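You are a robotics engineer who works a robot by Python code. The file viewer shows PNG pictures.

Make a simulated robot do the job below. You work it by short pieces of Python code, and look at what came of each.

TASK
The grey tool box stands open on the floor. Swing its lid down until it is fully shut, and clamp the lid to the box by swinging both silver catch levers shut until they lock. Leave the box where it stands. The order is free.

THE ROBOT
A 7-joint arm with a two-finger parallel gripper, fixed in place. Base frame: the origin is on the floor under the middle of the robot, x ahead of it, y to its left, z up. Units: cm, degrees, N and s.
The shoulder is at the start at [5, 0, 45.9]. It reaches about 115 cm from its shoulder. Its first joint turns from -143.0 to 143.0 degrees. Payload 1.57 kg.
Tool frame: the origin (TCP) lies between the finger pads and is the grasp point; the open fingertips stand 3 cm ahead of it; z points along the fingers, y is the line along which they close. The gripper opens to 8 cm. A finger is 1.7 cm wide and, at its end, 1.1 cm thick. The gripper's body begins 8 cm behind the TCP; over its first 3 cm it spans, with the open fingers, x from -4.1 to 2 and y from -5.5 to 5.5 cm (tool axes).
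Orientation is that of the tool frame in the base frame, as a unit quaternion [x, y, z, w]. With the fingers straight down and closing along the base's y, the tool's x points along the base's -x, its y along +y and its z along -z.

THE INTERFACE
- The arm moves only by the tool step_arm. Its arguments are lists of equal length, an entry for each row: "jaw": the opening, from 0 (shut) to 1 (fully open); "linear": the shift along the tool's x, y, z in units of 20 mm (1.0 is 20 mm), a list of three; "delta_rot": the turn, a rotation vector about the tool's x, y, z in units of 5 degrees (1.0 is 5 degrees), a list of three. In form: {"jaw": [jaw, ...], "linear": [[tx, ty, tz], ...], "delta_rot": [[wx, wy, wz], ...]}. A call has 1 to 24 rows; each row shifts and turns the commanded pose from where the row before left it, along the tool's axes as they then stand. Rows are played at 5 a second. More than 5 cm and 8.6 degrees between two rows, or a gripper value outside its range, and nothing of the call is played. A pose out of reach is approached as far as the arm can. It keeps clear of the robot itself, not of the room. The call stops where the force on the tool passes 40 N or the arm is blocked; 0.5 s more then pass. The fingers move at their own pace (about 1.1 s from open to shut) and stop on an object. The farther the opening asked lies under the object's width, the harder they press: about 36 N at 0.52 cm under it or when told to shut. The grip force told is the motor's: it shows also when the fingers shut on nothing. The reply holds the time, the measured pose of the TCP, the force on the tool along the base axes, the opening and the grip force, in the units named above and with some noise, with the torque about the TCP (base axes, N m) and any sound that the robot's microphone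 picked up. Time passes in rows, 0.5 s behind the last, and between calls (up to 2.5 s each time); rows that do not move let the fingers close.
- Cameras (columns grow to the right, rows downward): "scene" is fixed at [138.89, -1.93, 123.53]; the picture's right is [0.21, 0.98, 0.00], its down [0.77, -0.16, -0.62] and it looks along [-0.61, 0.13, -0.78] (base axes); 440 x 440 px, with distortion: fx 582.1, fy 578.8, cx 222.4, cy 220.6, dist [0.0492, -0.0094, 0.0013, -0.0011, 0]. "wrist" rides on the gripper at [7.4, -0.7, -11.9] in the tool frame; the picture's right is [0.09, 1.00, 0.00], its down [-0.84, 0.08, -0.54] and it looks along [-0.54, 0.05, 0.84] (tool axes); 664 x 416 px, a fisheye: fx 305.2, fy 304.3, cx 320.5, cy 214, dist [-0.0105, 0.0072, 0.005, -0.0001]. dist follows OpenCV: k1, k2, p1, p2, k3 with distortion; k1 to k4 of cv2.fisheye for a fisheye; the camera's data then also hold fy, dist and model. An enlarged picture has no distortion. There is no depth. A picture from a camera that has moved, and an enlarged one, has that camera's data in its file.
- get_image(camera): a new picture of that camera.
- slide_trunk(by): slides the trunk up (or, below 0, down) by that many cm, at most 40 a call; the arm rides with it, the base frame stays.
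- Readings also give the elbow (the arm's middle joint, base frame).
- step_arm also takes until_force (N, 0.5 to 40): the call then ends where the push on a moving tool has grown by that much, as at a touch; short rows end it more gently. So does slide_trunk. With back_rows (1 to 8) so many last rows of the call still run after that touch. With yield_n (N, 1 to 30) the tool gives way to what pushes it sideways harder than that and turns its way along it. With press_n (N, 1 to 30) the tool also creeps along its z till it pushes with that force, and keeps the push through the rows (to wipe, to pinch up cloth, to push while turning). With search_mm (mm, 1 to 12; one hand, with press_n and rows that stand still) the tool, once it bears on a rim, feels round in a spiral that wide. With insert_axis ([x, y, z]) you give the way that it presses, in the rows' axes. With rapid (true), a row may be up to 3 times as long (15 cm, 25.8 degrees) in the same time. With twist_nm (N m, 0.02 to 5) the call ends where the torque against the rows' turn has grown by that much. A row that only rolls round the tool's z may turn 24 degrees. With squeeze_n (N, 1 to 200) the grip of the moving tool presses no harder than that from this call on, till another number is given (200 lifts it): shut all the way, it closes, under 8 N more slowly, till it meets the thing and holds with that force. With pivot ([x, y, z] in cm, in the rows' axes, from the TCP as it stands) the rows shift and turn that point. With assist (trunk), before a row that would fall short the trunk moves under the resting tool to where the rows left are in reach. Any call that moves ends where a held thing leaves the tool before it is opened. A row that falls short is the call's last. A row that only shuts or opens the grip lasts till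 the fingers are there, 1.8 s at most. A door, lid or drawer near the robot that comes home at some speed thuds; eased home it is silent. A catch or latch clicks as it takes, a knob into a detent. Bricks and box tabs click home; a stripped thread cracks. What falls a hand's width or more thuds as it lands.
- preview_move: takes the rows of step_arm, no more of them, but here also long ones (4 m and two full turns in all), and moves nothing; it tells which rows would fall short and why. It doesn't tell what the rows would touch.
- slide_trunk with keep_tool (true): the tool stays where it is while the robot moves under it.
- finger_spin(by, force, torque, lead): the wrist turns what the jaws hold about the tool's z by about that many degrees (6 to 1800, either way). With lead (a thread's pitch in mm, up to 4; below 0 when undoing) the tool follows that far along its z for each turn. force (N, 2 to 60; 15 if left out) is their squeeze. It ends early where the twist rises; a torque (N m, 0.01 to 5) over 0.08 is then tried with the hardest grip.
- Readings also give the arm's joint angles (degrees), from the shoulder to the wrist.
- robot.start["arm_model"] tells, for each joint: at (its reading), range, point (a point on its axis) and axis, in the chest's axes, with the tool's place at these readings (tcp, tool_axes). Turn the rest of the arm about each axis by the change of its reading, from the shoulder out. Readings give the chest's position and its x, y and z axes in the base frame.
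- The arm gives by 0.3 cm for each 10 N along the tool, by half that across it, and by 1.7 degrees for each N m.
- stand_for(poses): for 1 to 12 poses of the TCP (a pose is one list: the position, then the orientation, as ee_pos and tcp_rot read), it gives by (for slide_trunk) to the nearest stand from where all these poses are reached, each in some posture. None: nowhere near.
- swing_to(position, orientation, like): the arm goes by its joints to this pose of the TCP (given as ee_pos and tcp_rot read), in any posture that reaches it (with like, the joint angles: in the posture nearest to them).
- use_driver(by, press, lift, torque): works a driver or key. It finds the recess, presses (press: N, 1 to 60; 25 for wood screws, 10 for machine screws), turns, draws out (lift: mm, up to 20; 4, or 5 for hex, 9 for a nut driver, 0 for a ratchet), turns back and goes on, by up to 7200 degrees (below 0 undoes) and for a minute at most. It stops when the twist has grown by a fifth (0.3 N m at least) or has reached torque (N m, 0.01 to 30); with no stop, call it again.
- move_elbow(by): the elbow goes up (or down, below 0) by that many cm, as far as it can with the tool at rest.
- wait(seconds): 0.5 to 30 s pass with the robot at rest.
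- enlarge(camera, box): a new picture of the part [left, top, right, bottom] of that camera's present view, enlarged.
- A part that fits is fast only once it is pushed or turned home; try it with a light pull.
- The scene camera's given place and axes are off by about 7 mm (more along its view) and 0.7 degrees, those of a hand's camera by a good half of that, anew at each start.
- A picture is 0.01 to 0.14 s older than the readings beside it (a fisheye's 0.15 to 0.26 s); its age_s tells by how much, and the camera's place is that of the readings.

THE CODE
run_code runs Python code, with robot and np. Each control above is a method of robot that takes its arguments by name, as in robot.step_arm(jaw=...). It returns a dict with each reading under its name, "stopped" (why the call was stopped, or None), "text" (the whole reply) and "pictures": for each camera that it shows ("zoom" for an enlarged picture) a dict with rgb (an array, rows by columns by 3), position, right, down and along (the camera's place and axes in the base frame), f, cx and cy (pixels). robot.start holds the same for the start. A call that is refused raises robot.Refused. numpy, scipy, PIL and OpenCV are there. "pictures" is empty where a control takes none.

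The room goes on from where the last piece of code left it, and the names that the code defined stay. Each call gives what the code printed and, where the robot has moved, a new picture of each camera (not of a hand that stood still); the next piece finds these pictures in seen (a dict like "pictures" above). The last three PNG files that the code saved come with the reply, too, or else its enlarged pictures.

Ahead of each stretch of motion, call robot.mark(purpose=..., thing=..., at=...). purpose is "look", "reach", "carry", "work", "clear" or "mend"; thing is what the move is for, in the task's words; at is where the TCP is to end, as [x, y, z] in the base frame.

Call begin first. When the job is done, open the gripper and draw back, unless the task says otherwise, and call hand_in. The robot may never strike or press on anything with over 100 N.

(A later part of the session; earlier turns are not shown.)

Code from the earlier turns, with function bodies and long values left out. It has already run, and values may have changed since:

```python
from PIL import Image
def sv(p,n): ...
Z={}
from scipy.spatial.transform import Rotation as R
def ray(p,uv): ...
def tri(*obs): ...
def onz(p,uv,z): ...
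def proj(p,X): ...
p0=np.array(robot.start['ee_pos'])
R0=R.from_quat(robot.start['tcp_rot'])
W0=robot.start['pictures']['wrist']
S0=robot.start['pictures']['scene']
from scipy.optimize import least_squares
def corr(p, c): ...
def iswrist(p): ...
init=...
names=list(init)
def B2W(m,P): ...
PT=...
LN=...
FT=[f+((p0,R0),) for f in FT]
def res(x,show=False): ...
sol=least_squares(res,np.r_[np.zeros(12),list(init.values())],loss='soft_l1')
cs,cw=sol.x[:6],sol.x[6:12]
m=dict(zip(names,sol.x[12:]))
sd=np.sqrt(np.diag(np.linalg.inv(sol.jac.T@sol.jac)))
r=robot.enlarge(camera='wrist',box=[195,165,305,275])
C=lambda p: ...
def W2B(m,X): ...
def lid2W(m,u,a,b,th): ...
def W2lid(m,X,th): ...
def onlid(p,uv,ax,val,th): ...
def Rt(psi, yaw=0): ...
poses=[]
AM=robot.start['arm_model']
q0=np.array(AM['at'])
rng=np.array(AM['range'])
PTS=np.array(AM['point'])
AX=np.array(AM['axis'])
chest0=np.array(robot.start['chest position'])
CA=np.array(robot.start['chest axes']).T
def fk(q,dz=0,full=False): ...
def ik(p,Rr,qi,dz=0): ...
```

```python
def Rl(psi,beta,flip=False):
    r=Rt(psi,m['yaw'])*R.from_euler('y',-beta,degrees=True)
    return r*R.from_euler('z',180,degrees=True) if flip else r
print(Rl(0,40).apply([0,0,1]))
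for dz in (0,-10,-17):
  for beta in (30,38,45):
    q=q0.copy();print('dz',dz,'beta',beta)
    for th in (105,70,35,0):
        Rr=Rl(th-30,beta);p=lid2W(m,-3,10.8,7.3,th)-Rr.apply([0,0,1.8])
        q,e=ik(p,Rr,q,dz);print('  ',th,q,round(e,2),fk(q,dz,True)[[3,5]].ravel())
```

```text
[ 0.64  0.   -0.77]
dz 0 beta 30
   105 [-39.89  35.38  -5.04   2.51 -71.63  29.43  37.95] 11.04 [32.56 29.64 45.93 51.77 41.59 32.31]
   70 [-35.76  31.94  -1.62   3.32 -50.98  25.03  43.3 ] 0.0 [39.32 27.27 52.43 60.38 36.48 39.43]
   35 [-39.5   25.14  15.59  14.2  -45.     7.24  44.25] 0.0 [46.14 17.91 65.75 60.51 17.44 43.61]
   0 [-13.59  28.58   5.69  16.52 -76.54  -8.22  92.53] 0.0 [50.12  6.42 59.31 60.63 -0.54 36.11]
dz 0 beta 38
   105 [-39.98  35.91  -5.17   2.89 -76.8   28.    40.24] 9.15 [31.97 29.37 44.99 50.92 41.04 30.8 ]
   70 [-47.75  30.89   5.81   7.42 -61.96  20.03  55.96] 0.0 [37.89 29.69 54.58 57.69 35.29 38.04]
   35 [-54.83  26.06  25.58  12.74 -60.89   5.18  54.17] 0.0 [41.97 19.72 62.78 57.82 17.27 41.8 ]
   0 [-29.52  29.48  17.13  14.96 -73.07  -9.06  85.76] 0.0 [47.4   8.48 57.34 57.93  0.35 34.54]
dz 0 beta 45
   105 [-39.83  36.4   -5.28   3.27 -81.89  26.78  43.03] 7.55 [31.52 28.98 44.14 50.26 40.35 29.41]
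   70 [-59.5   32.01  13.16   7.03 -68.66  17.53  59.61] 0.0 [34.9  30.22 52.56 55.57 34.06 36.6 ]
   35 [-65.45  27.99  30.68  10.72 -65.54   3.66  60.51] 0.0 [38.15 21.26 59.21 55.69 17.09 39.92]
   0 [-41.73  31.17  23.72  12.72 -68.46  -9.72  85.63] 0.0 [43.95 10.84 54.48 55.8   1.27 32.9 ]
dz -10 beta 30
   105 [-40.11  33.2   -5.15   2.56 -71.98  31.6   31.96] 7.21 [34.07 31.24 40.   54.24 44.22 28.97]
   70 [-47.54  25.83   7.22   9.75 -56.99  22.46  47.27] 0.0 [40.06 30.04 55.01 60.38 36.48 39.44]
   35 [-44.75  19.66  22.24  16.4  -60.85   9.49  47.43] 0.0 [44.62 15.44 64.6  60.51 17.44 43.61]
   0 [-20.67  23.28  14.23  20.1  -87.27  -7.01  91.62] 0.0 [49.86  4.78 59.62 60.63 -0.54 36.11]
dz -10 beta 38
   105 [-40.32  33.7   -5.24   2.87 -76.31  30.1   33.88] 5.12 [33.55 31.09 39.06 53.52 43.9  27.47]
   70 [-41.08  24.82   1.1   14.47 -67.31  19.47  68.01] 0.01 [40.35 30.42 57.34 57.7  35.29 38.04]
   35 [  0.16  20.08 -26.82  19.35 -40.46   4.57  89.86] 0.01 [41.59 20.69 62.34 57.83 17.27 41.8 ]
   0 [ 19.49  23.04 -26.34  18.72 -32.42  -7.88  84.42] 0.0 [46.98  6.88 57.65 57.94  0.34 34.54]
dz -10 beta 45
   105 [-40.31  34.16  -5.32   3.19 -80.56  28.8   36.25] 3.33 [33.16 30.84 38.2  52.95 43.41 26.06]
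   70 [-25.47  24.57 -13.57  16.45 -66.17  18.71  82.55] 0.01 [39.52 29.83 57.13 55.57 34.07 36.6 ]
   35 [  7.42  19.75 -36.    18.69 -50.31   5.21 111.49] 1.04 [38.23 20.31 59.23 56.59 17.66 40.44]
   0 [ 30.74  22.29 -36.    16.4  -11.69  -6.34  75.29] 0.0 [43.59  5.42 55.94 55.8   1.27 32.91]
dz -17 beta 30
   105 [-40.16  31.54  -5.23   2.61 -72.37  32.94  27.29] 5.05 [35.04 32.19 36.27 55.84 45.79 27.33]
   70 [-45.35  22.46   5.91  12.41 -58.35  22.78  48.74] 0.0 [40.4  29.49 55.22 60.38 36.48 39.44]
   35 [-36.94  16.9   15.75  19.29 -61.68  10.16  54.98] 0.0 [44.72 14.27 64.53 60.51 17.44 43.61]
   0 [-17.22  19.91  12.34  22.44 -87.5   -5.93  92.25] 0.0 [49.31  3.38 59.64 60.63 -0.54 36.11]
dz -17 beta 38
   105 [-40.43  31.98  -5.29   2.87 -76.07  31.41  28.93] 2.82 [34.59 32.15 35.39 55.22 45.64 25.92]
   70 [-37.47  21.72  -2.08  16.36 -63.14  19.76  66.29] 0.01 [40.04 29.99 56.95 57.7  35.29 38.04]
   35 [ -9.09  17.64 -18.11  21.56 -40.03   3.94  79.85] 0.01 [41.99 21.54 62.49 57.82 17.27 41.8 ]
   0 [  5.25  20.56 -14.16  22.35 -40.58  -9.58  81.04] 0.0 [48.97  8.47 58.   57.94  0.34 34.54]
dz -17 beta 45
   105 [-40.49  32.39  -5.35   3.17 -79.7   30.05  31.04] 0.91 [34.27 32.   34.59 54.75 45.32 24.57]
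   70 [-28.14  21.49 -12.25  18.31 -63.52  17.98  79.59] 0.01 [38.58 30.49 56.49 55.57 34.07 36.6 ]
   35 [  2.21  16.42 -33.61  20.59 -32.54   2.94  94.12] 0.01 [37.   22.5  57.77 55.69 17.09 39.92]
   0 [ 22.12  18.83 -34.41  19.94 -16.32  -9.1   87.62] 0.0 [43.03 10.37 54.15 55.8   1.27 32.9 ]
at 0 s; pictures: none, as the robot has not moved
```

```python
from scipy.spatial.transform import Slerp
def Rd(az,el,roll=0):
    az,el=np.radians([az,el]);z=np.array([np.cos(el)*np.cos(az),np.cos(el)*np.sin(az),-np.sin(el)])
    y=np.array([-np.sin(az),np.cos(az),0]);return R.from_matrix(np.stack([np.cross(y,z),y,z],1))*R.from_euler('z',roll,degrees=True)
last=robot.start
def cur(): return np.array(last['ee_pos'],float),R.from_quat(last['tcp_rot'])
def rows(path,start=None):
    p,Rr=start or cur();J=[];L=[];D=[]
    for pp,RR,j in path:
        L.append([float(a) for a in Rr.inv().apply(np.array(pp)-p)/2]);D.append([float(a) for a in np.degrees((Rr.inv()*RR).as_rotvec())/5]);J.append(float(j));p,Rr=np.array(pp),RR
    return dict(jaw=J,linear=L,delta_rot=D)
def seg(pa,Ra,pb,Rb,n,j,ease=True):
    s=np.arange(1,n+1)/n
    if ease: s=0.5*s+0.5*(3*s**2-2*s**3)
    sl=Slerp([0,1],R.concatenate([Ra,Rb]))
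    return [(np.array(pa)+(np.array(pb)-pa)*t,sl(t),j) for t in s]
def go(path,start=None,**k):
    global last
    last=robot.step_arm(**rows(path,start),**k);print(last['text']);return last
allp=[]
q=q0.copy()
for th in (105,90,70,50,35,20,0):
    Rr=Rl(th-28,48);p=lid2W(m,-4,10.8,7.2,th)-Rr.apply([0,0,2.2]);allp.append(list(p)+list(Rr.as_quat()))
    q,e=ik(p,Rr,q,-17);print('  ',th,p,q,round(e,2),fk(q,-17,True)[[3,5]].ravel(),W2lid(m,p+Rr.apply([7.4,-.7,-11.9]),th))
for x in (64,86.6):
    for y,z in ((-9.5,7),(-6,7),(-3,14.5)):
        Rr=Rd(24,32);p=np.array([x,y,z])-Rr.apply([0,0,3]);allp.append(list(p)+list(Rr.as_quat()))
        q,e=ik(p,Rr,q,-17);print('  ',p,q,round(e,2),fk(q,-17,True)[[3,5]].ravel())
print(robot.stand_for(poses=[[float(a) for a in p] for i,p in enumerate(allp) if i!=3])['text'])
Rg=Rl(77,48);pg=lid2W(m,-4,10.8,7.2,105)-Rg.apply([0,0,2.2]);pre=pg-Rg.apply([0,0,7])
print(pg,pre,np.degrees((R0.inv()*Rg).magnitude()))
path=seg(p0,R0,pre+[0,0,17],Rg,15,0.45)
print(robot.preview_move(**rows(path))['text'])
```

```text
105 [69.43 31.59 20.24] [-40.51  31.17  -6.22   6.5  -81.27  29.78  39.44] 0.01 [34.36 33.08 37.01 53.34 45.48 23.48] [-19.43  13.27  10.35]
   90 [69.45 28.9  22.83] [-36.99  25.59  -8.43  14.39 -72.93  25.21  64.46] 0.0 [36.62 33.76 48.45 53.38 41.49 29.58] [-19.43  13.27  10.35]
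   70 [69.48 24.46 25.04] [-30.16  21.45 -12.41  20.13 -70.41  17.82  88.78] 0.0 [37.36 31.74 56.55 53.44 33.98 35.73] [-19.43  13.27  10.35]
   50 [69.51 19.53 25.6 ] [-11.79  18.39 -28.14  22.55 -61.4    8.7  111.53] 0.0 [35.05 28.22 57.52 53.5  24.81 38.94] [-19.43  13.27  10.35]
   35 [69.54 15.86 24.89] [  3.06  15.31 -36.    20.33 -17.65   3.48  82.01] 0.93 [35.49 22.85 57.86 54.17 17.61 39.96] [-19.43  13.27  10.35]
   20 [69.56 12.51 23.25] [ 10.48  15.69 -36.    21.16  -1.94  -2.89  72.01] 0.0 [38.34 18.67 57.39 53.6  10.4  37.5 ] [-19.43  13.27  10.35]
   0 [69.59  8.91 19.84] [ 20.84  18.41 -35.33  20.87  -6.59  -9.64  80.22] 0.0 [42.22 11.74 54.27 53.66  2.05 32.54] [-19.43  13.27  10.35]
   [ 61.68 -10.53   8.59] [ 54.17  25.37 -36.    19.28 -18.26 -14.63  21.25] 0.0 [ 42.26  -9.99  45.    45.02 -17.95  19.98]
   [61.68 -7.03  8.59] [ 49.31  25.24 -36.    19.89 -12.39 -14.93  19.51] 0.0 [ 42.99  -6.82  45.17  45.01 -14.45  19.98]
   [61.68 -4.03 16.09] [ 36.06  21.25 -36.    23.9   -6.33 -18.04  29.98] 0.0 [ 43.97   1.78  50.3   45.02 -11.45  27.48]
   [ 84.28 -10.53   8.59] [ 19.4   33.09  -6.57   6.07 -97.5   -8.13  79.07] 0.06 [ 46.91  -8.16  33.25  67.56 -17.92  20.  ]
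   [84.28 -7.03  8.59] [ 24.42  32.26 -12.21   7.32 -89.29  -6.24  73.44] 0.0 [ 47.18  -7.19  35.04  67.62 -14.45  19.98]
   [84.28 -4.03 16.09] [ 36.78  27.8  -24.7    9.87 -74.63  -4.31  72.39] 0.0 [ 46.76  -6.79  42.98  67.62 -11.45  27.48]
by: -10.0
[69.43 31.59 20.24] [64.2  36.11 21.29] 88.86912763608711
every row is in reach
at 0 s; pictures: scene, wrist
```

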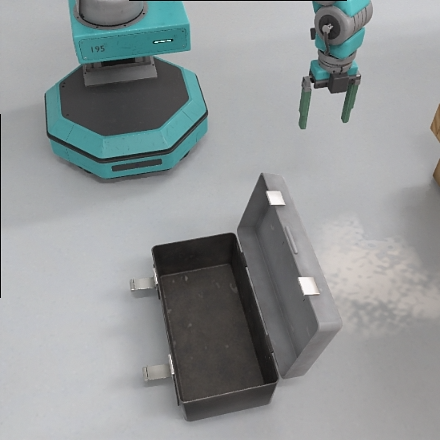

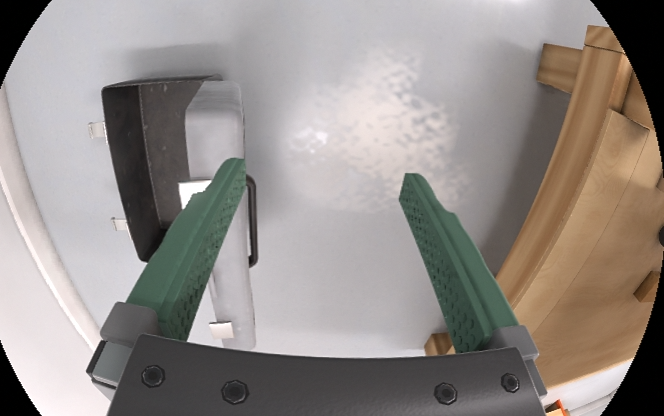

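```python
Rg=Rl(82,48);pg=lid2W(m,-4,10.8,7.2,105)-Rg.apply([0,0,2.2]);pre=pg-Rg.apply([0,0,7])
print(ik(pg,Rg,q0,-17))
robot.mark(purpose='reach',thing='lid (its handle)',at=[float(a) for a in pg])
go(seg(p0,R0,pre+[0,0,17],Rg,15,0.33));
```

```text
(array([-41.55,  33.06,  -5.4 ,   3.72, -85.24,  30.47,  30.14]), np.float64(0.27021539713393766))
t: 4.2
ee_pos: [64.01, 36.22, 37.79]
tcp_rot: [-0.269, 0.689, -0.598, 0.308]
force: [-0.2, -0.6, 0.7]
ft_torque: [-0.04, 0.02, -0.04]
opening: 2.63
finger_force: 0.0
joint angles: [-26.5, 30.5, -22.5, 9.3, -71.8, 35.0, 47.9]
elbow: [33.6, 39.18, 56.44]
joints allow a turn about the tool's z of: [140.0, -220.0]
trunk travel left (down, up): [-17.9, 3.1]
chest position: [-0.04, 0.14, 54.34]
chest axes: [[1.0, 0.0, -0.0019], [0.0, 1.0, -0.0037], [0.0019, 0.0037, 1.0]]
at 4 s; pictures: scene, wrist
```

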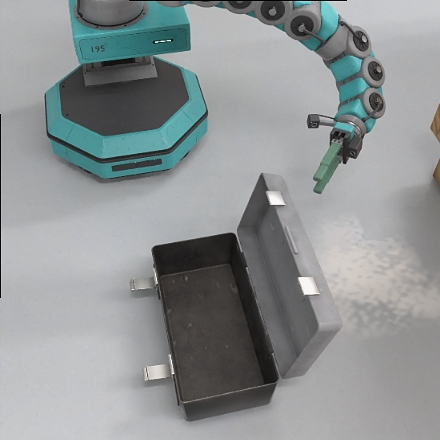

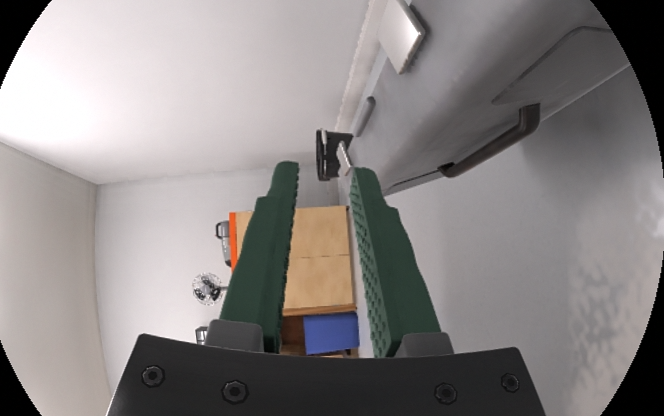

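```python
POSE={}
def zoom(n,c,b,big=False):
    r=robot.enlarge(camera=c,box=b); Z[n]=r['pictures']['zoom']; POSE[n]=cur()
    im=Image.fromarray(np.asarray(Z[n]['rgb']).astype(np.uint8))
    (im.resize((880,880),Image.BICUBIC) if big else im).save(f'z{n}.png')
zoom('q','wrist',[430,80,550,200]);zoom('r','wrist',[325,0,445,150]);zoom('s','scene',[295,105,385,195],True)
for psi,beta in ((82,48),(85,45),(90,45),(85,40),(80,35)):
    Rr=Rl(psi,beta);p=lid2W(m,-3,10.8,7.2,105)-Rr.apply([0,0,2.])
    print(psi,beta,robot.stand_for(poses=[[float(a) for a in list(p)+list(Rr.as_quat())]])['text'])
```

```text
82 48 by: -10.0
85 45 by: -10.0
90 45 by: -10.0
85 40 by: None
80 35 by: None
at 4 s; pictures: scene, wrist, zq.png, zr.png, zs.png
```

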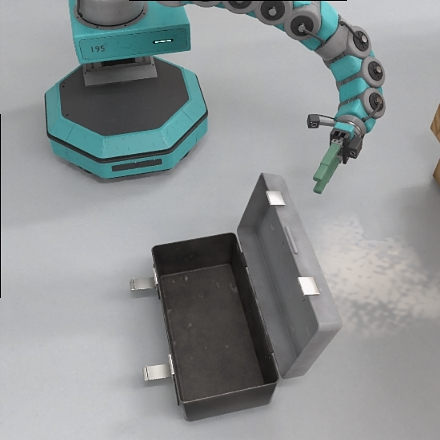

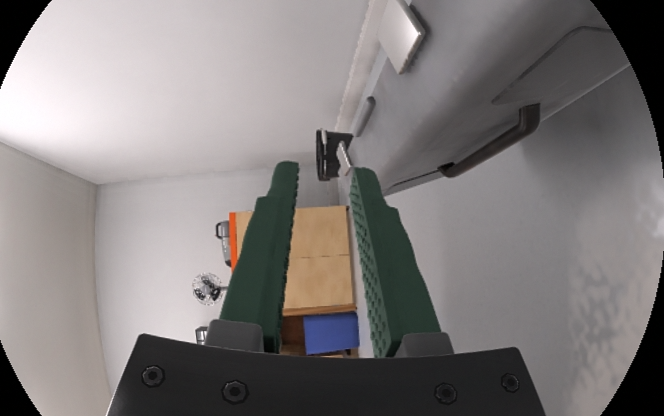

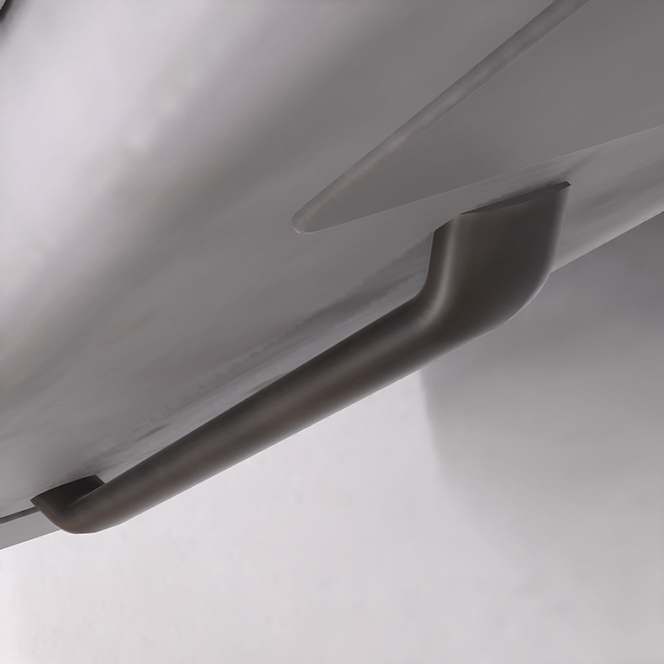

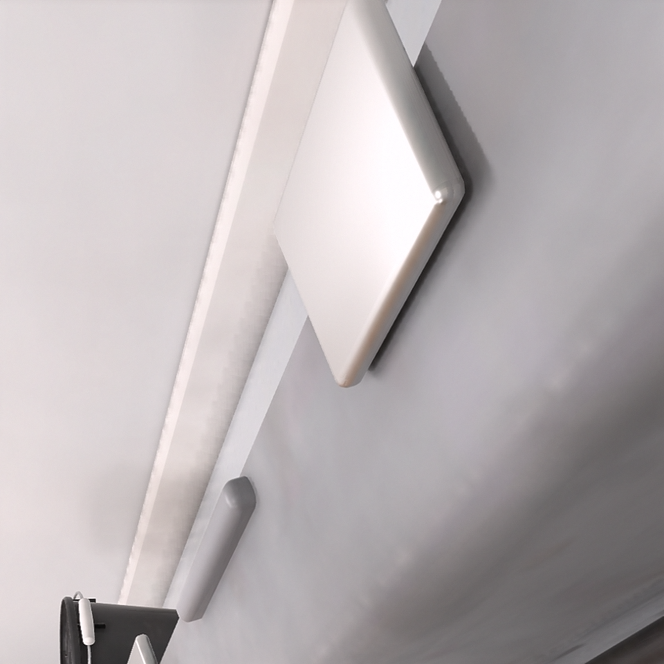

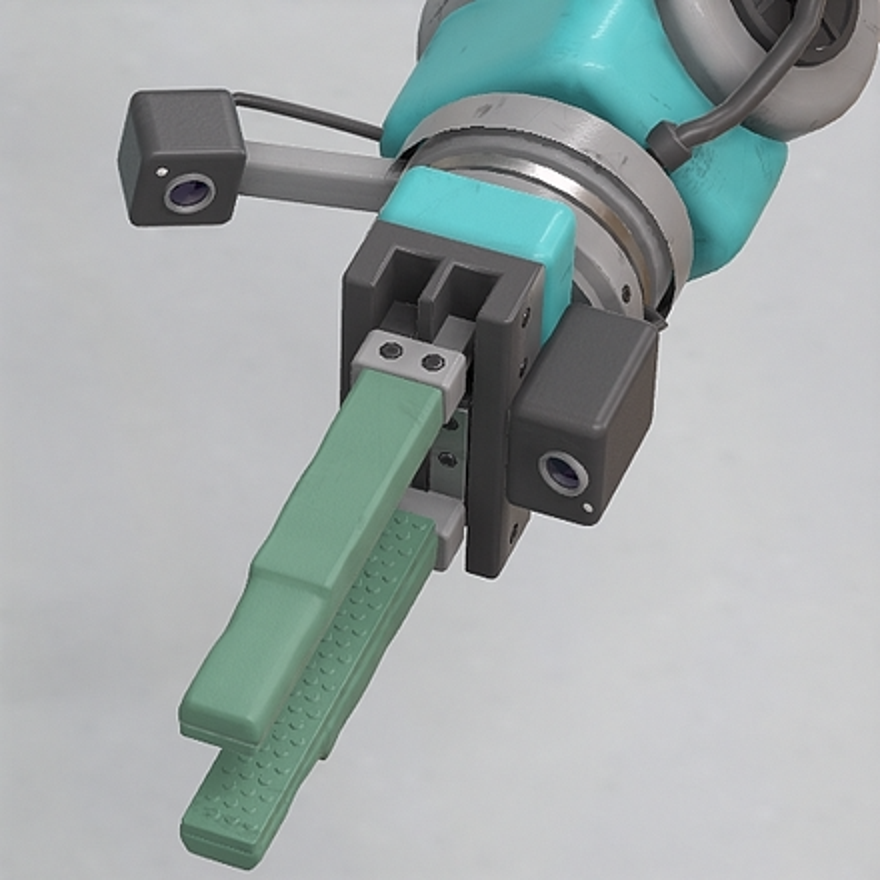

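```python
PT+=[('r',(440,195),'-s-kw,vk2,zk2'),('r',(340,385),'-s+kw,vk2,zk2'),('r',(276,237),'-s+kw,vk1,zk1'),('r',(137,637),'s-kw,vk1,zk1')]
FT+=[('s',(90,366),'fw,-1.315,3',cur()),('s',(126,377),'-fw,-1.315,3',cur()),('s',(90,409),'fw,1.315,3',cur()),('s',(127,420),'-fw,1.315,3',cur())]
init=dict(m);init.update(vb=30.5,zb=20);names=list(init)
LN+=[(n,uv,'-5,vb,zb','5,vb,zb') for n,uv in [('p',(365,200)),('p',(376,500)),('q',(350,372)),('q',(150,485))]]
def fit():
    global cs,cw,m,sol
    sol=least_squares(res,np.r_[cs,cw,[m.get(k,init[k]) for k in names]],loss='soft_l1')
    res(sol.x,True);cs,cw=sol.x[:6],sol.x[6:12];m=dict(zip(names,sol.x[12:]))
    sd=np.sqrt(np.diag(np.linalg.inv(sol.jac.T@sol.jac)))
    print(cs,cw);print({k:(round(float(v),2),round(float(s),2)) for (k,v),s in zip(m.items(),sd[12:])})
fit()
hb=B2W(m,[0,m['vb'],m['zb']]);print(hb,W2lid(m,hb,105))
print([onlid(Z['q'],uv,2,5.1,105) for uv in [(433,232),(570,184),(31,500),(97,475)]])
print('cam in scene',proj(C(Z['s']),[Z['q']['position'],C(Z['q'])['position']])*2)
```

```text
r (276, 237) [ 0.03 -0.18]
j (314, 340) [-0.11  0.04]
n (234, 197) [-0.23 -0.03]
n (170, 428) [-0.21 -0.05]
ln g (120, 362) 0.3231448454247937
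ln l (50, 423) 0.37123775640289974
ln h (500, 30) 0.2396692402319437
ln o (100, 83) -0.29989542977703937
[-0.   -0.52 -2.58  0.16  0.39  0.27] [-0.34  0.01  0.85  0.02  0.2   0.09]
{'x0': (75.16, 0.14), 'y0': (-0.7, 0.25), 'yaw': (0.14, 0.16), 'L': (39.94, 0.23), 'W': (20.95, 0.15), 'H': (11.85, 0.26), 's': (11.27, 0.06), 'hw': (1.49, 0.03), 'vh': (-5.26, 0.08), 'zh': (10.59, 0.27), 'pw': (2.24, 0.03), 'vp': (-0.16, 0.07), 'zp': (12.06, 0.25), 'kw': (1.92, 0.03), 'vk1': (25.69, 0.19), 'zk1': (33.44, 0.08), 'vk2': (28.83, 0.2), 'zk2': (32.6, 0.08), 'vhi': (21.05, 0.15), 'zhi': (11.85, 0.28), 'uh1': (-9.3, 0.14), 'uh2': (13.21, 0.13), 'fw': (0.82, 0.03), 'vt': (-6.16, 0.09), 'zt': (10.17, 0.28), 'vb': (30.51, 0.24), 'zb': (20.5, 0.51)}
[75.09 29.81 20.5 ] [ 0.   10.81  6.9 ]
[array([-5.93, 10.15,  5.1 ]), array([-6.28,  7.22,  5.1 ]), array([11.41, 10.29,  5.1 ]), array([10.66,  7.97,  5.1 ])]
cam in scene [[184.76 206.52]
 [192.1  223.5 ]]
at 4 s; pictures: none, as the robot has not moved
```

```python
last=robot.slide_trunk(by=-16);print(last['text'])
zoom('t','wrist',[260,40,400,180]);zoom('u','scene',[275,145,375,245],True)
```

```text
t: 7.0
ee_pos: [63.96, 36.1, 29.26]
tcp_rot: [-0.269, 0.69, -0.598, 0.307]
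force: [0.5, 0.3, 0.0]
ft_torque: [0.02, -0.01, 0.02]
opening: 2.63
finger_force: 0.0
joint angles: [-26.6, 31.3, -22.1, 8.8, -73.6, 35.1, 48.2]
elbow: [33.72, 38.75, 47.91]
out of reach, approached as far as the arm can: row 1
trunk travel left (down, up): [-10.9, 10.1]
chest position: [0.13, 0.09, 47.4]
chest axes: [[1.0, 0.0, -0.002], [0.0, 1.0, -0.0037], [0.002, 0.0037, 1.0]]
at 7 s; pictures: scene, wrist, zt.png, zu.png
```

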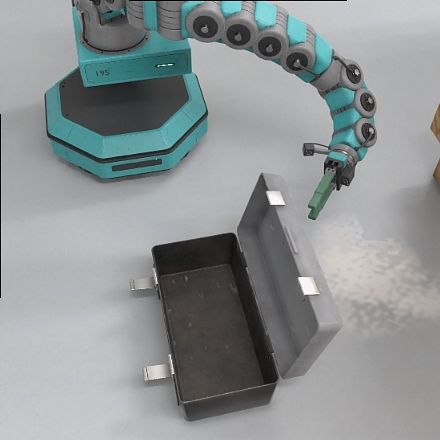

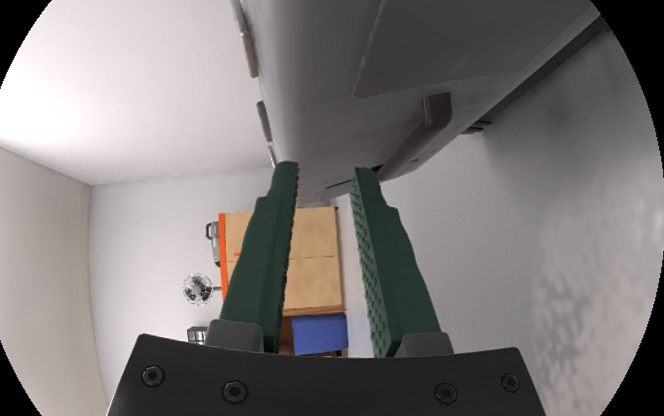

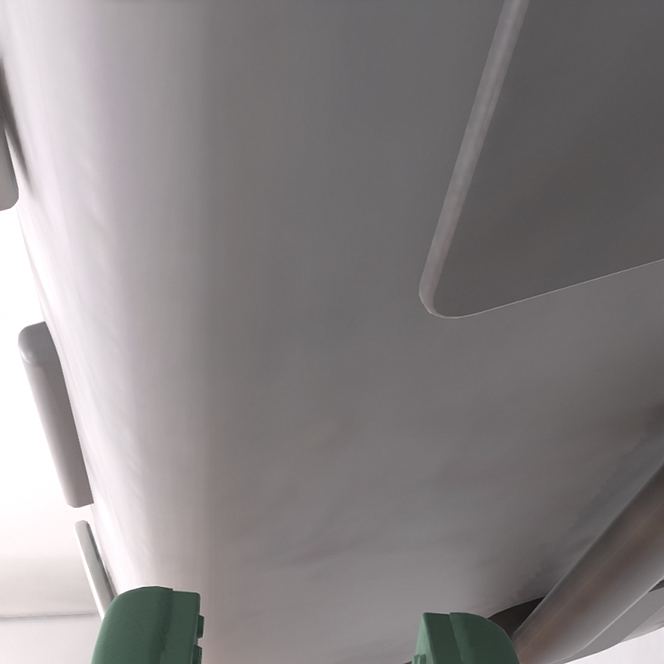

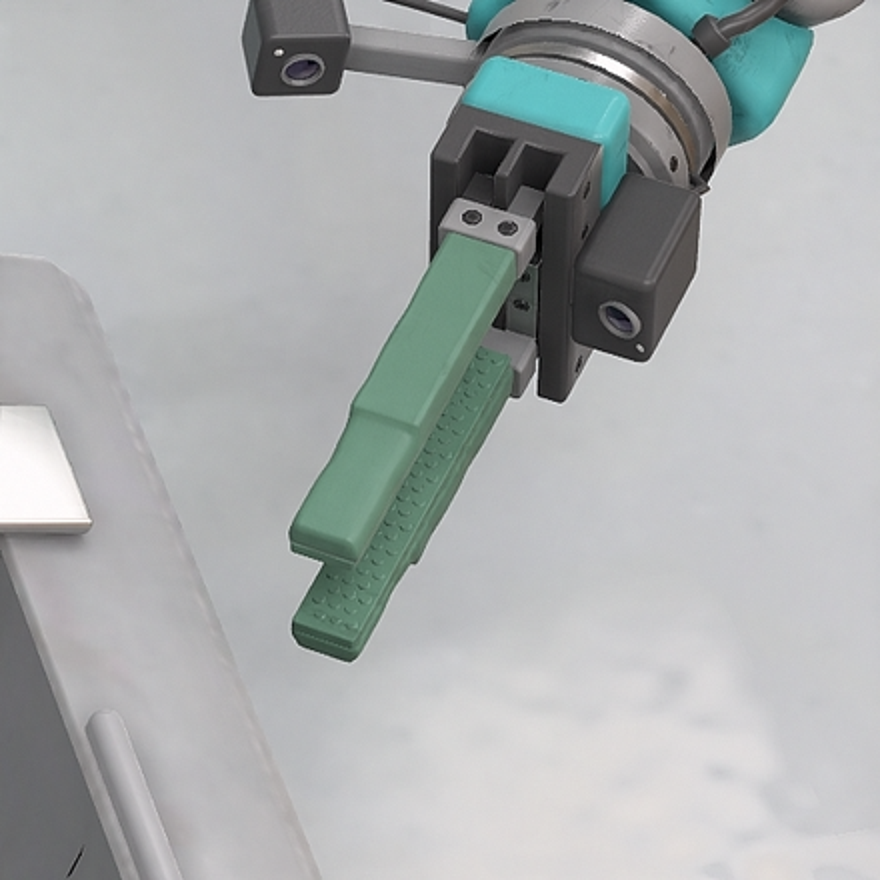

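```python
zoom('v','wrist',[360,80,500,200])
for psi,beta in ((82,48),(90,48),(90,52),(95,55),(100,55)):
    Rr=Rl(psi,beta);p=lid2W(m,-4,10.8,7.0,105)-Rr.apply([0,0,2.2])
    print(psi,beta,robot.preview_move(**rows(seg(*cur(),p,Rr,6,0.45)))['text'])
```

```text
82 48 every row is in reach
90 48 every row is in reach
90 52 every row is in reach
95 55 every row is in reach
100 55 every row is in reach
at 7 s; pictures: scene, wrist, zv.png
```

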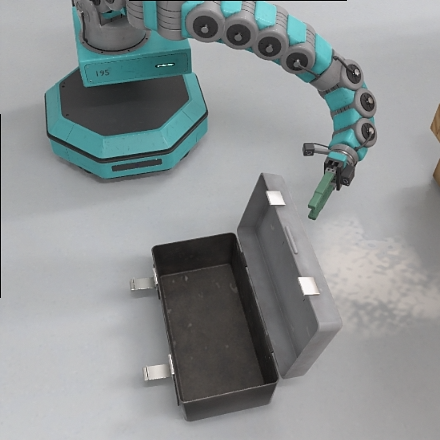

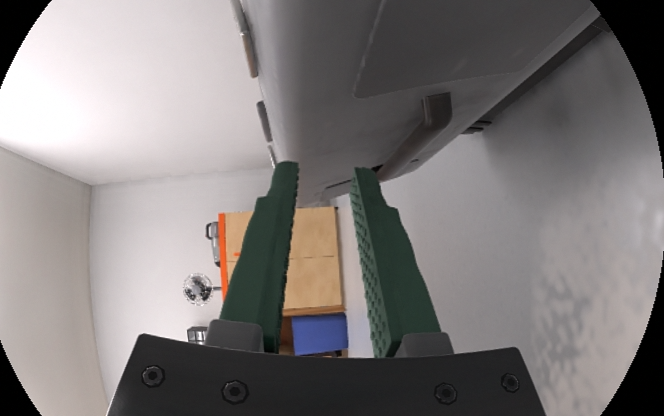

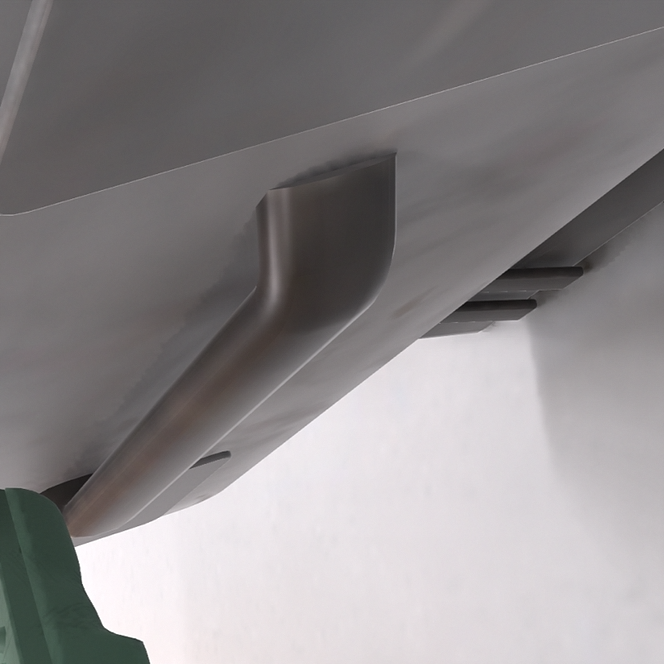

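```python
for nm,a,b in [('foot rear',('q',(570,184)),('v',(397,153))),('foot front',('q',(461,213)),('v',(274,189))),('foot front in',('q',(433,232)),('v',(258,205))),('panel corner',('q',(300,232)),('t',(437,315))),('far foot',('q',(97,475)),('v',(92,474)))]:
    X,e=tri((C(Z[a[0]]),a[1]),(C(Z[b[0]]),b[1]));print(nm,X,e,W2lid(m,X,105))
# tangent lines of the bar in the lid's (a,b) plane
import itertools
T=[]
for n,uv in [('p',(342,200)),('p',(389,200)),('p',(353,500)),('p',(398,500)),('q',(300,367)),('q',(340,413)),('q',(150,457)),('q',(180,492)),('v',(200,354)),('v',(290,377)),('v',(110,460)),('v',(170,489))]:
    o,d=ray(C(Z[n]),uv);A=W2lid(m,o,105);D=W2lid(m,o+d,105)-A
    nn=np.array([-D[2],D[1]]);nn/=np.linalg.norm(nn);T.append((nn,nn@A[1:]));print(n,nn,round(nn@A[1:]-nn@[10.8,7],2))
N=np.array([t[0] for t in T]);c=np.array([t[1] for t in T]);print(np.linalg.lstsq(N,c,rcond=None)[0])
```

```text
foot rear [66.4  28.7  20.46] [0.02, 0.02] [-8.69 10.48  5.86]
foot front [66.67 29.06 22.35] [0.04, 0.04] [-8.43 12.41  5.72]
foot front in [67.2  29.05 22.38] [0.01, 0.01] [-7.89 12.43  5.7 ]
panel corner [64.49 30.61 27.33] [0.03, 0.03] [-10.6   17.61   5.93]
far foot [80.68 29.05 21.29] [0.05, 0.05] [ 5.59 11.37  5.95]
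p [-0.04 -1.  ] 0.67
p [-0.07 -1.  ] -0.5
p [-0.04 -1.  ] 0.75
p [-0.07 -1.  ] -0.51
q [ 0.21 -0.98] 0.78
q [ 0.14 -0.99] -0.61
q [ 0.21 -0.98] 0.81
q [ 0.15 -0.99] -0.5
v [ 0.5  -0.87] 1.08
v [ 0.39 -0.92] -0.55
v [ 0.5  -0.87] 1.04
v [ 0.39 -0.92] -0.61
[11.67  7.01]
at 7 s; pictures: none, as the robot has not moved
```

```python
CORN=np.array([0.82,0,3.])
def hp(th,u,a,b,phi,beta):
    Rr=Rl(th-phi,beta);return lid2W(m,u,a,b,th)-Rr.apply(CORN),Rr
for phi,beta in ((5,50),(5,52),(8,50)):
    A=hp(105,-6,11.1,8.6,phi,beta);G=hp(105,-3.5,11.1,5.7,phi,beta)
    path=seg(*cur(),*A,5,0.5)+seg(*A,*G,2,0.5)+[hp(th,-3.5,11.1,5.7,phi,beta)+(0.5,) for th in np.linspace(105,0,16)[1:]]
    print(phi,beta,A[0],G[0],robot.preview_move(**rows(path))['text'])
print(W2lid(m,cur()[0]+cur()[1].apply(CORN),105))
```

```text
5 50 [67.31 34.03 19.9 ] [69.82 31.23 20.65] would fall short: row 5, 22 (row 5: joint 2 at its end (1 is at the shoulder); short by 0.9 cm and 1.0 degrees; another posture of the arm reaches the last pose; with assist the robot looks for a place from which the rows are in reach)
5 52 [67.22 33.97 19.91] [69.73 31.17 20.66] would fall short: row 22 (row 22: joint 5, 7 at its end (1 is at the shoulder); short by 1.9 cm and 8.0 degrees; another posture of the arm reaches the last pose; with assist the robot looks for a place from which the rows are in reach)
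8 50 [67.31 34.05 20.03] [69.82 31.25 20.78] would fall short: row 21, 22 (row 21: joint 5, 7 at its end (1 is at the shoulder); short by 0.7 cm and 3.0 degrees; another posture of the arm reaches the last pose; with assist the robot looks for a place from which the rows are in reach)
[-9.43 19.87  8.33]
at 7 s; pictures: scene, wrist
```

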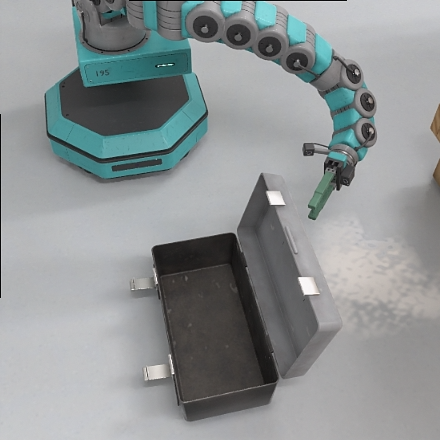

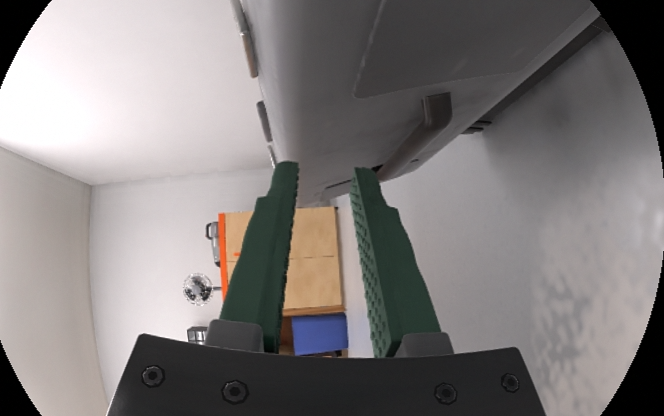

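```python
PAD=np.array([0,0,1.95])
def hq(th,u,a,b,phi,beta):
    Rr=Rl(th-phi,beta);return lid2W(m,u,a,b,th)-Rr.apply(PAD),Rr
def tp(X,Rr): return np.array(X)-Rr.apply([0,0,3]),Rr
for phi,b0,b1 in ((3,52,52),(5,52,40),(5,52,30),(5,52,20),(5,52,12)):
    A=hq(105,-6.7,11.1,9.7,phi,b0);G=hq(105,-4,11.1,7,phi,b0)
    path=seg(*cur(),*A,2,0.5)+[G+(.5,)]+[hq(th,-4,11.1,7,phi,b1+(b0-b1)*th/105)+(0.5,) for th in np.linspace(105,0,12)[1:]]
    path+=[tp([69,4,22],Rd(30,50))+(0,),tp([65,-9,17],Rd(45,40))+(0,),tp([64,-9,7.5],Rd(50,33))+(0,),tp([64,-6,7.5],Rd(50,33))+(0,),tp([64,-2.5,14.5],Rd(50,33))+(0,),
       tp([75,-9,11],Rd(35,33))+(0,),tp([86.6,-6,7.5],Rd(24,33))+(0,),tp([86.6,-3,14.5],Rd(28,36))+(0,)]
    r=robot.preview_move(**rows(path));print(phi,b0,b1,len(path),r['text'])
print(r.keys())
```

```text
3 52 52 22 would fall short: row 14, 15, 16, 17, 18, 19, 20, 21, 22 (row 14: joint 5, 7 at its end (1 is at the shoulder); short by 1.4 cm and 6.0 degrees; another posture of the arm reaches the last pose; with assist the robot looks for a place from which the rows are in reach)
5 52 40 22 would fall short: row 15, 16 (row 15: joint 3, 5 at its end (1 is at the shoulder); short by 7.7 cm and 31.0 degrees; another posture of the arm reaches the last pose; with assist the robot looks for a place from which the rows are in reach)
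5 52 30 22 would fall short: row 16 (row 16: joint 3, 5 at its end (1 is at the shoulder); short by 14.2 cm and 18.0 degrees; another posture of the arm reaches the last pose; with assist the robot looks for a place from which the rows are in reach)
5 52 20 22 every row is in reach
5 52 12 22 every row is in reach
dict_keys(['stopped', 'text', 'every row is in reach', 'pictures'])
at 7 s; pictures: scene, wrist
```

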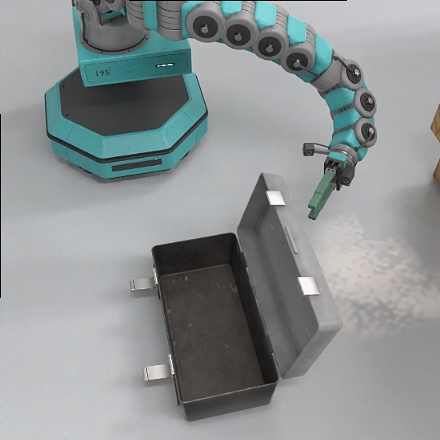

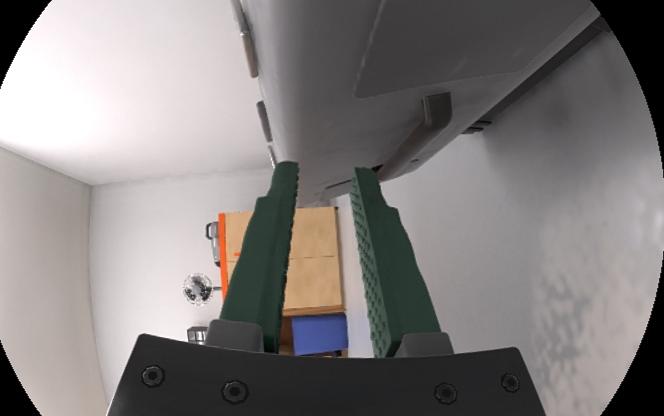

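```python
A=hq(105,-6.3,11.1,9.6,5,53);G=hq(105,-4,11.1,7,5,53)
robot.mark(purpose='reach',thing='lid (its handle)',at=[float(a) for a in G[0]])
path=seg(*cur(),*A,8,0.5)
path=[(p+np.array([0,0.6*np.sin(np.pi*(i+1)/8),0]),r_,j) for i,(p,r_,j) in enumerate(path)]
pv=robot.preview_move(**rows(path));print(pv['text'],A[0],A[1].as_quat())
if 'every' in pv['text']:
    go(path);zoom('w','wrist',[255,90,405,220])
```

```text
every row is in reach [67.22 33.63 19.88] [-0.34  0.57 -0.69  0.29]
t: 9.0
ee_pos: [67.36, 33.62, 20.0]
tcp_rot: [0.339, -0.576, 0.686, -0.288]
force: [0.0, -0.8, -0.5]
ft_torque: [-0.02, -0.02, 0.01]
opening: 4.02
finger_force: 0.1
joint angles: [-46.1, 36.8, -5.6, 7.6, -93.8, 33.3, 42.3]
elbow: [34.01, 38.94, 35.29]
joints allow a turn about the tool's z of: [130.0, -210.0]
trunk travel left (down, up): [-10.9, 10.1]
chest position: [0.13, 0.09, 47.36]
chest axes: [[1.0, 0.0001, -0.002], [-0.0001, 1.0, -0.0038], [0.002, 0.0038, 1.0]]
at 9 s; pictures: scene, wrist, zw.png
```

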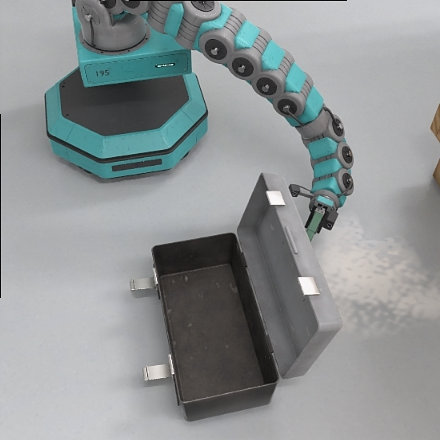

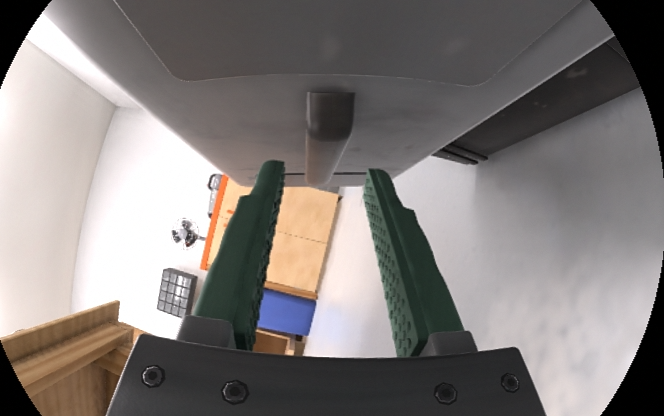

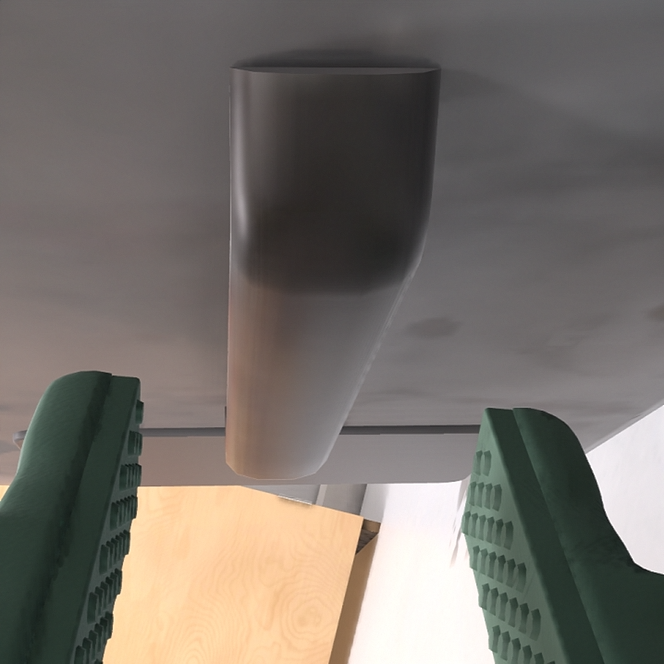

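```python
for nm,obs in [('foot rear',[('q',(570,184)),('v',(397,153)),('w',(441,69))]),('foot front',[('q',(455,215)),('v',(268,191)),('w',(231,68))])]:
    for oo in (obs,obs[1:]):
        X,e=tri(*[(C(Z[n]),uv) for n,uv in oo]);print(nm,X,e,W2lid(m,X,105))
print('corner',W2lid(m,cur()[0]+cur()[1].apply(CORN),105),'cam',W2lid(m,C(Z['w'])['position'],105))
print('far top of bar',onlid(Z['w'],(275,478),0,5.8,105),'near top',onlid(Z['w'],(325,290),0,-6.8,105))
Wn=seen['wrist']
print('panel',[onlid(Wn,uv,2,5.7,105) for uv in [(180,79),(486,84)]])
X,e=tri((C(Z['t']),(437,315)),(C(Wn),(182,80)));print(W2lid(m,X,105),e)
```

```text
foot rear [66.75 28.45 20.11] [0.06, 0.1, 0.06] [-8.34 10.08  5.71]
foot rear [67.01 28.3  20.06] [0.03, 0.03] [-8.09  9.99  5.58]
foot front [66.95 28.91 22.23] [0.06, 0.08, 0.03] [-8.14 12.25  5.6 ]
foot front [67.13 28.83 22.22] [0.03, 0.03] [-7.97 12.22  5.53]
corner [-5.83 11.1   8.27] cam [-20.71  12.45  12.09]
far top of bar [ 5.8  11.13  7.53] near top [-6.8  11.15  7.52]
panel [array([-10.21,  17.47,   5.7 ]), array([-10.52,   4.52,   5.7 ])]
[-10.09  17.42   5.7 ] [0.01, 0.01]
at 9 s; pictures: none, as the robot has not moved
```

```python
G=hq(105,-4,11.12,7.0,4,52)
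path=seg(*cur(),*G,5,0.5)
path=[(p,r_,j) for (p,r_,_),j in zip(path,[.5,.48,.45,.42,.4])]+[G+(0,)]
go(path,squeeze_n=15);zoom('x','wrist',[255,90,405,240])
print(W2lid(m,cur()[0]+cur()[1].apply(PAD),105))
```

```text
t: 11.5
ee_pos: [69.57, 31.31, 20.64]
tcp_rot: [0.341, -0.566, 0.696, -0.28]
force: [-1.1, 0.5, 6.5]
ft_torque: [-0.12, 0.08, 0.07]
opening: 2.21
finger_force: 13.2
joint angles: [-45.2, 36.5, -4.3, 8.1, -96.0, 32.7, 42.1]
elbow: [35.97, 37.72, 35.61]
joints allow a turn about the tool's z of: [130.0, -210.0]
trunk travel left (down, up): [-10.9, 10.1]
chest position: [0.1, 0.07, 47.37]
chest axes: [[1.0, 0.0002, -0.0013], [-0.0002, 1.0, -0.0034], [0.0013, 0.0034, 1.0]]
[-3.98 11.27  7.13]
at 12 s; pictures: scene, wrist, zx.png
```

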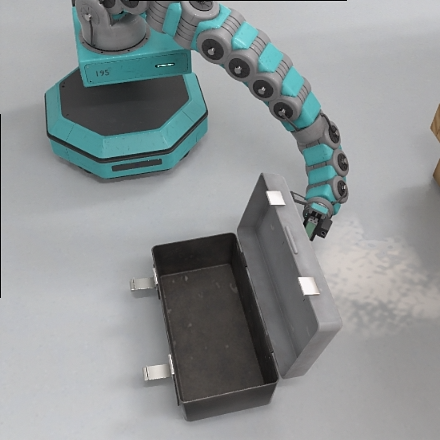

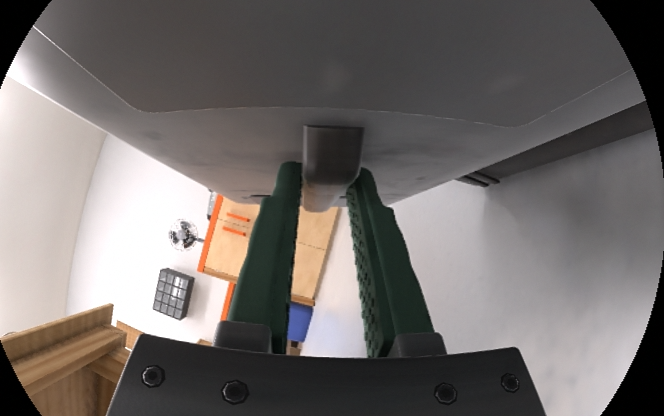

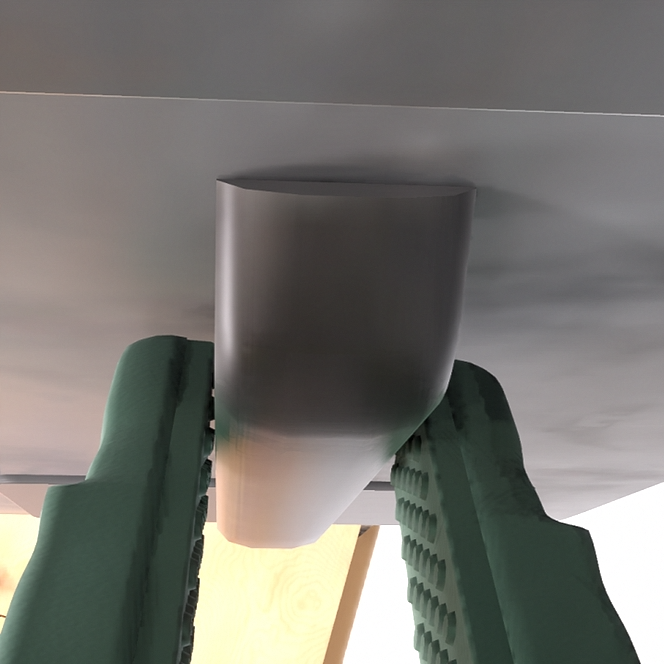

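```python
ha,hb_=11.27,7.1
def arc(th): return hq(th,-4,ha,hb_,4,17+(52-17)*max(th,0)/105)
def lidforce(th):
    t=np.radians(th);F=np.array(last['force']);ad=np.array([0,-np.cos(t),np.sin(t)]);bd=np.array([0,np.sin(t),np.cos(t)])
    rr=np.hypot(ha,hb_);return dict(rad=round(F@(ad*ha+bd*hb_)/rr,1),closing=round(F@(ad*hb_-bd*ha)/rr,1),pad=W2lid(m,cur()[0]+cur()[1].apply(PAD),th))
robot.mark(purpose='work',thing='lid',at=[float(a) for a in arc(0)[0]])
go([arc(t)+(0,) for t in (102,97,91,85,79,74)]);print(lidforce(74))
```

```text
t: 13.1
ee_pos: [69.88, 25.33, 25.19]
tcp_rot: [-0.205, 0.766, -0.535, 0.292]
force: [1.1, 1.8, 6.4]
ft_torque: [-0.08, -0.17, 0.03]
opening: 2.21
finger_force: 14.2
joint angles: [-42.9, 28.3, -2.8, 14.2, -76.5, 26.9, 65.0]
elbow: [39.94, 36.3, 51.18]
joints allow a turn about the tool's z of: [130.0, -230.0]
trunk travel left (down, up): [-10.9, 10.1]
chest position: [0.11, 0.06, 47.36]
chest axes: [[1.0, -0.0004, -0.0015], [0.0004, 1.0, -0.0032], [0.0015, 0.0032, 1.0]]
{'rad': np.float64(6.6), 'closing': np.float64(0.1), 'pad': array([-3.93, 11.34,  7.02])}
at 13 s; pictures: scene, wrist
```

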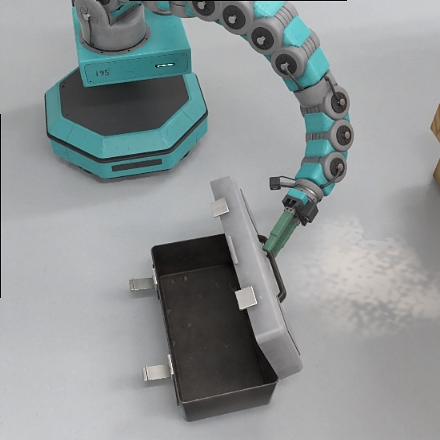

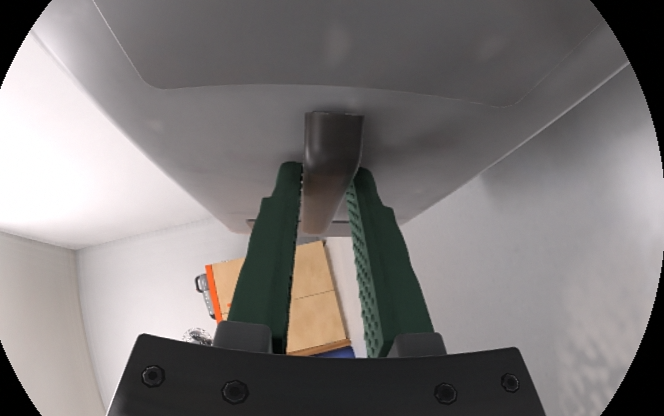

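```python
print(proj(C(seen['wrist']),[lid2W(m,-8,12.22,5.55,74),lid2W(m,-8,10,5.55,74),lid2W(m,5.8,11.1,7.53,74)]))
ha,hb_=11.42,7.08
go([arc(t)+(0,) for t in (70,64,58,52,46,40,35)]);print(lidforce(35))
```

```text
[[309.74 113.09]
 [366.06 115.43]
 [316.98 235.14]]
t: 14.7
ee_pos: [70.15, 15.94, 25.32]
tcp_rot: [-0.066, 0.935, -0.255, 0.237]
force: [3.9, -1.2, -2.1]
ft_torque: [0.13, -0.04, -0.11]
opening: 2.2
finger_force: 13.3
joint angles: [-34.9, 20.5, 5.5, 20.6, -72.9, 14.9, 75.7]
elbow: [45.61, 22.22, 64.59]
joints allow a turn about the tool's z of: [110.0, -240.0]
trunk travel left (down, up): [-10.9, 10.1]
chest position: [0.09, 0.0, 47.24]
chest axes: [[1.0, 0.0003, -0.0027], [-0.0003, 1.0, -0.0021], [0.0027, 0.0021, 1.0]]
{'rad': np.float64(-1.5), 'closing': np.float64(1.9), 'pad': array([-4.05, 11.2 ,  6.8 ])}
at 15 s; pictures: scene, wrist
```

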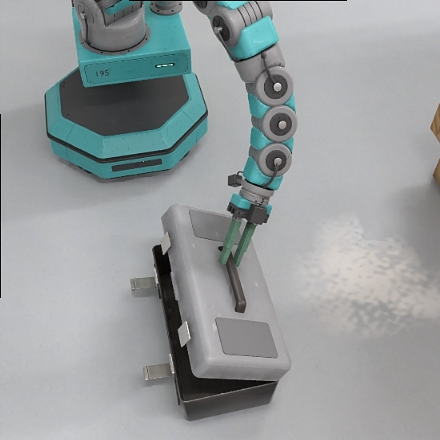

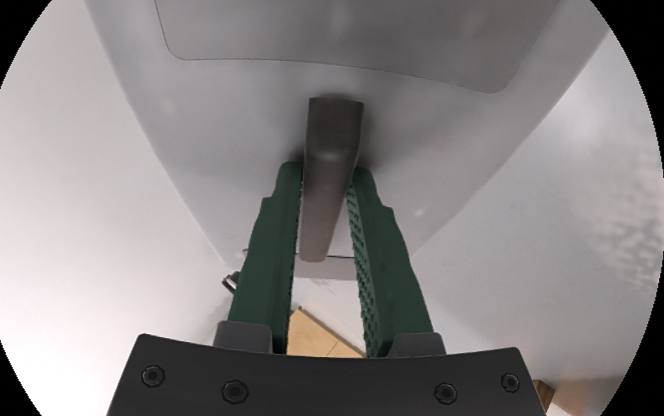

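```python
print(proj(C(seen['wrist']),[lid2W(m,-8,12.22,5.55,35),lid2W(m,-8,10,5.55,35),lid2W(m,5.8,11.1,7.53,35)]))
ha,hb_=11.2,6.8
def arc(th): return hq(th,-4,ha,hb_,4,np.interp(th,[7,35],[18,28.7]))
path=[arc(t)+(0,) for t in (32,27,22,17,13,9.5,7)]
print(robot.preview_move(**rows(path))['text'])
go(path);print(lidforce(7))
```

```text
[[310.31 106.7 ]
 [363.8  109.38]
 [315.5  265.96]]
every row is in reach
t: 16.5
ee_pos: [70.51, 10.12, 21.9]
tcp_rot: [-0.007, 0.987, -0.026, 0.157]
force: [-0.4, 1.7, -5.5]
ft_torque: [0.13, 0.06, 0.01]
opening: 2.2
finger_force: 13.1
joint angles: [-32.3, 19.2, 20.7, 19.8, -53.2, 8.9, 37.7]
elbow: [48.87, 6.3, 65.45]
joints allow a turn about the tool's z of: [150.0, -210.0]
trunk travel left (down, up): [-10.9, 10.1]
chest position: [0.13, -0.02, 47.27]
chest axes: [[1.0, -0.0001, -0.0034], [0.0001, 1.0, -0.0018], [0.0034, 0.0018, 1.0]]
{'rad': np.float64(-4.7), 'closing': np.float64(3.3), 'pad': array([-4.02, 11.24,  6.88])}
at 17 s; pictures: scene, wrist
```

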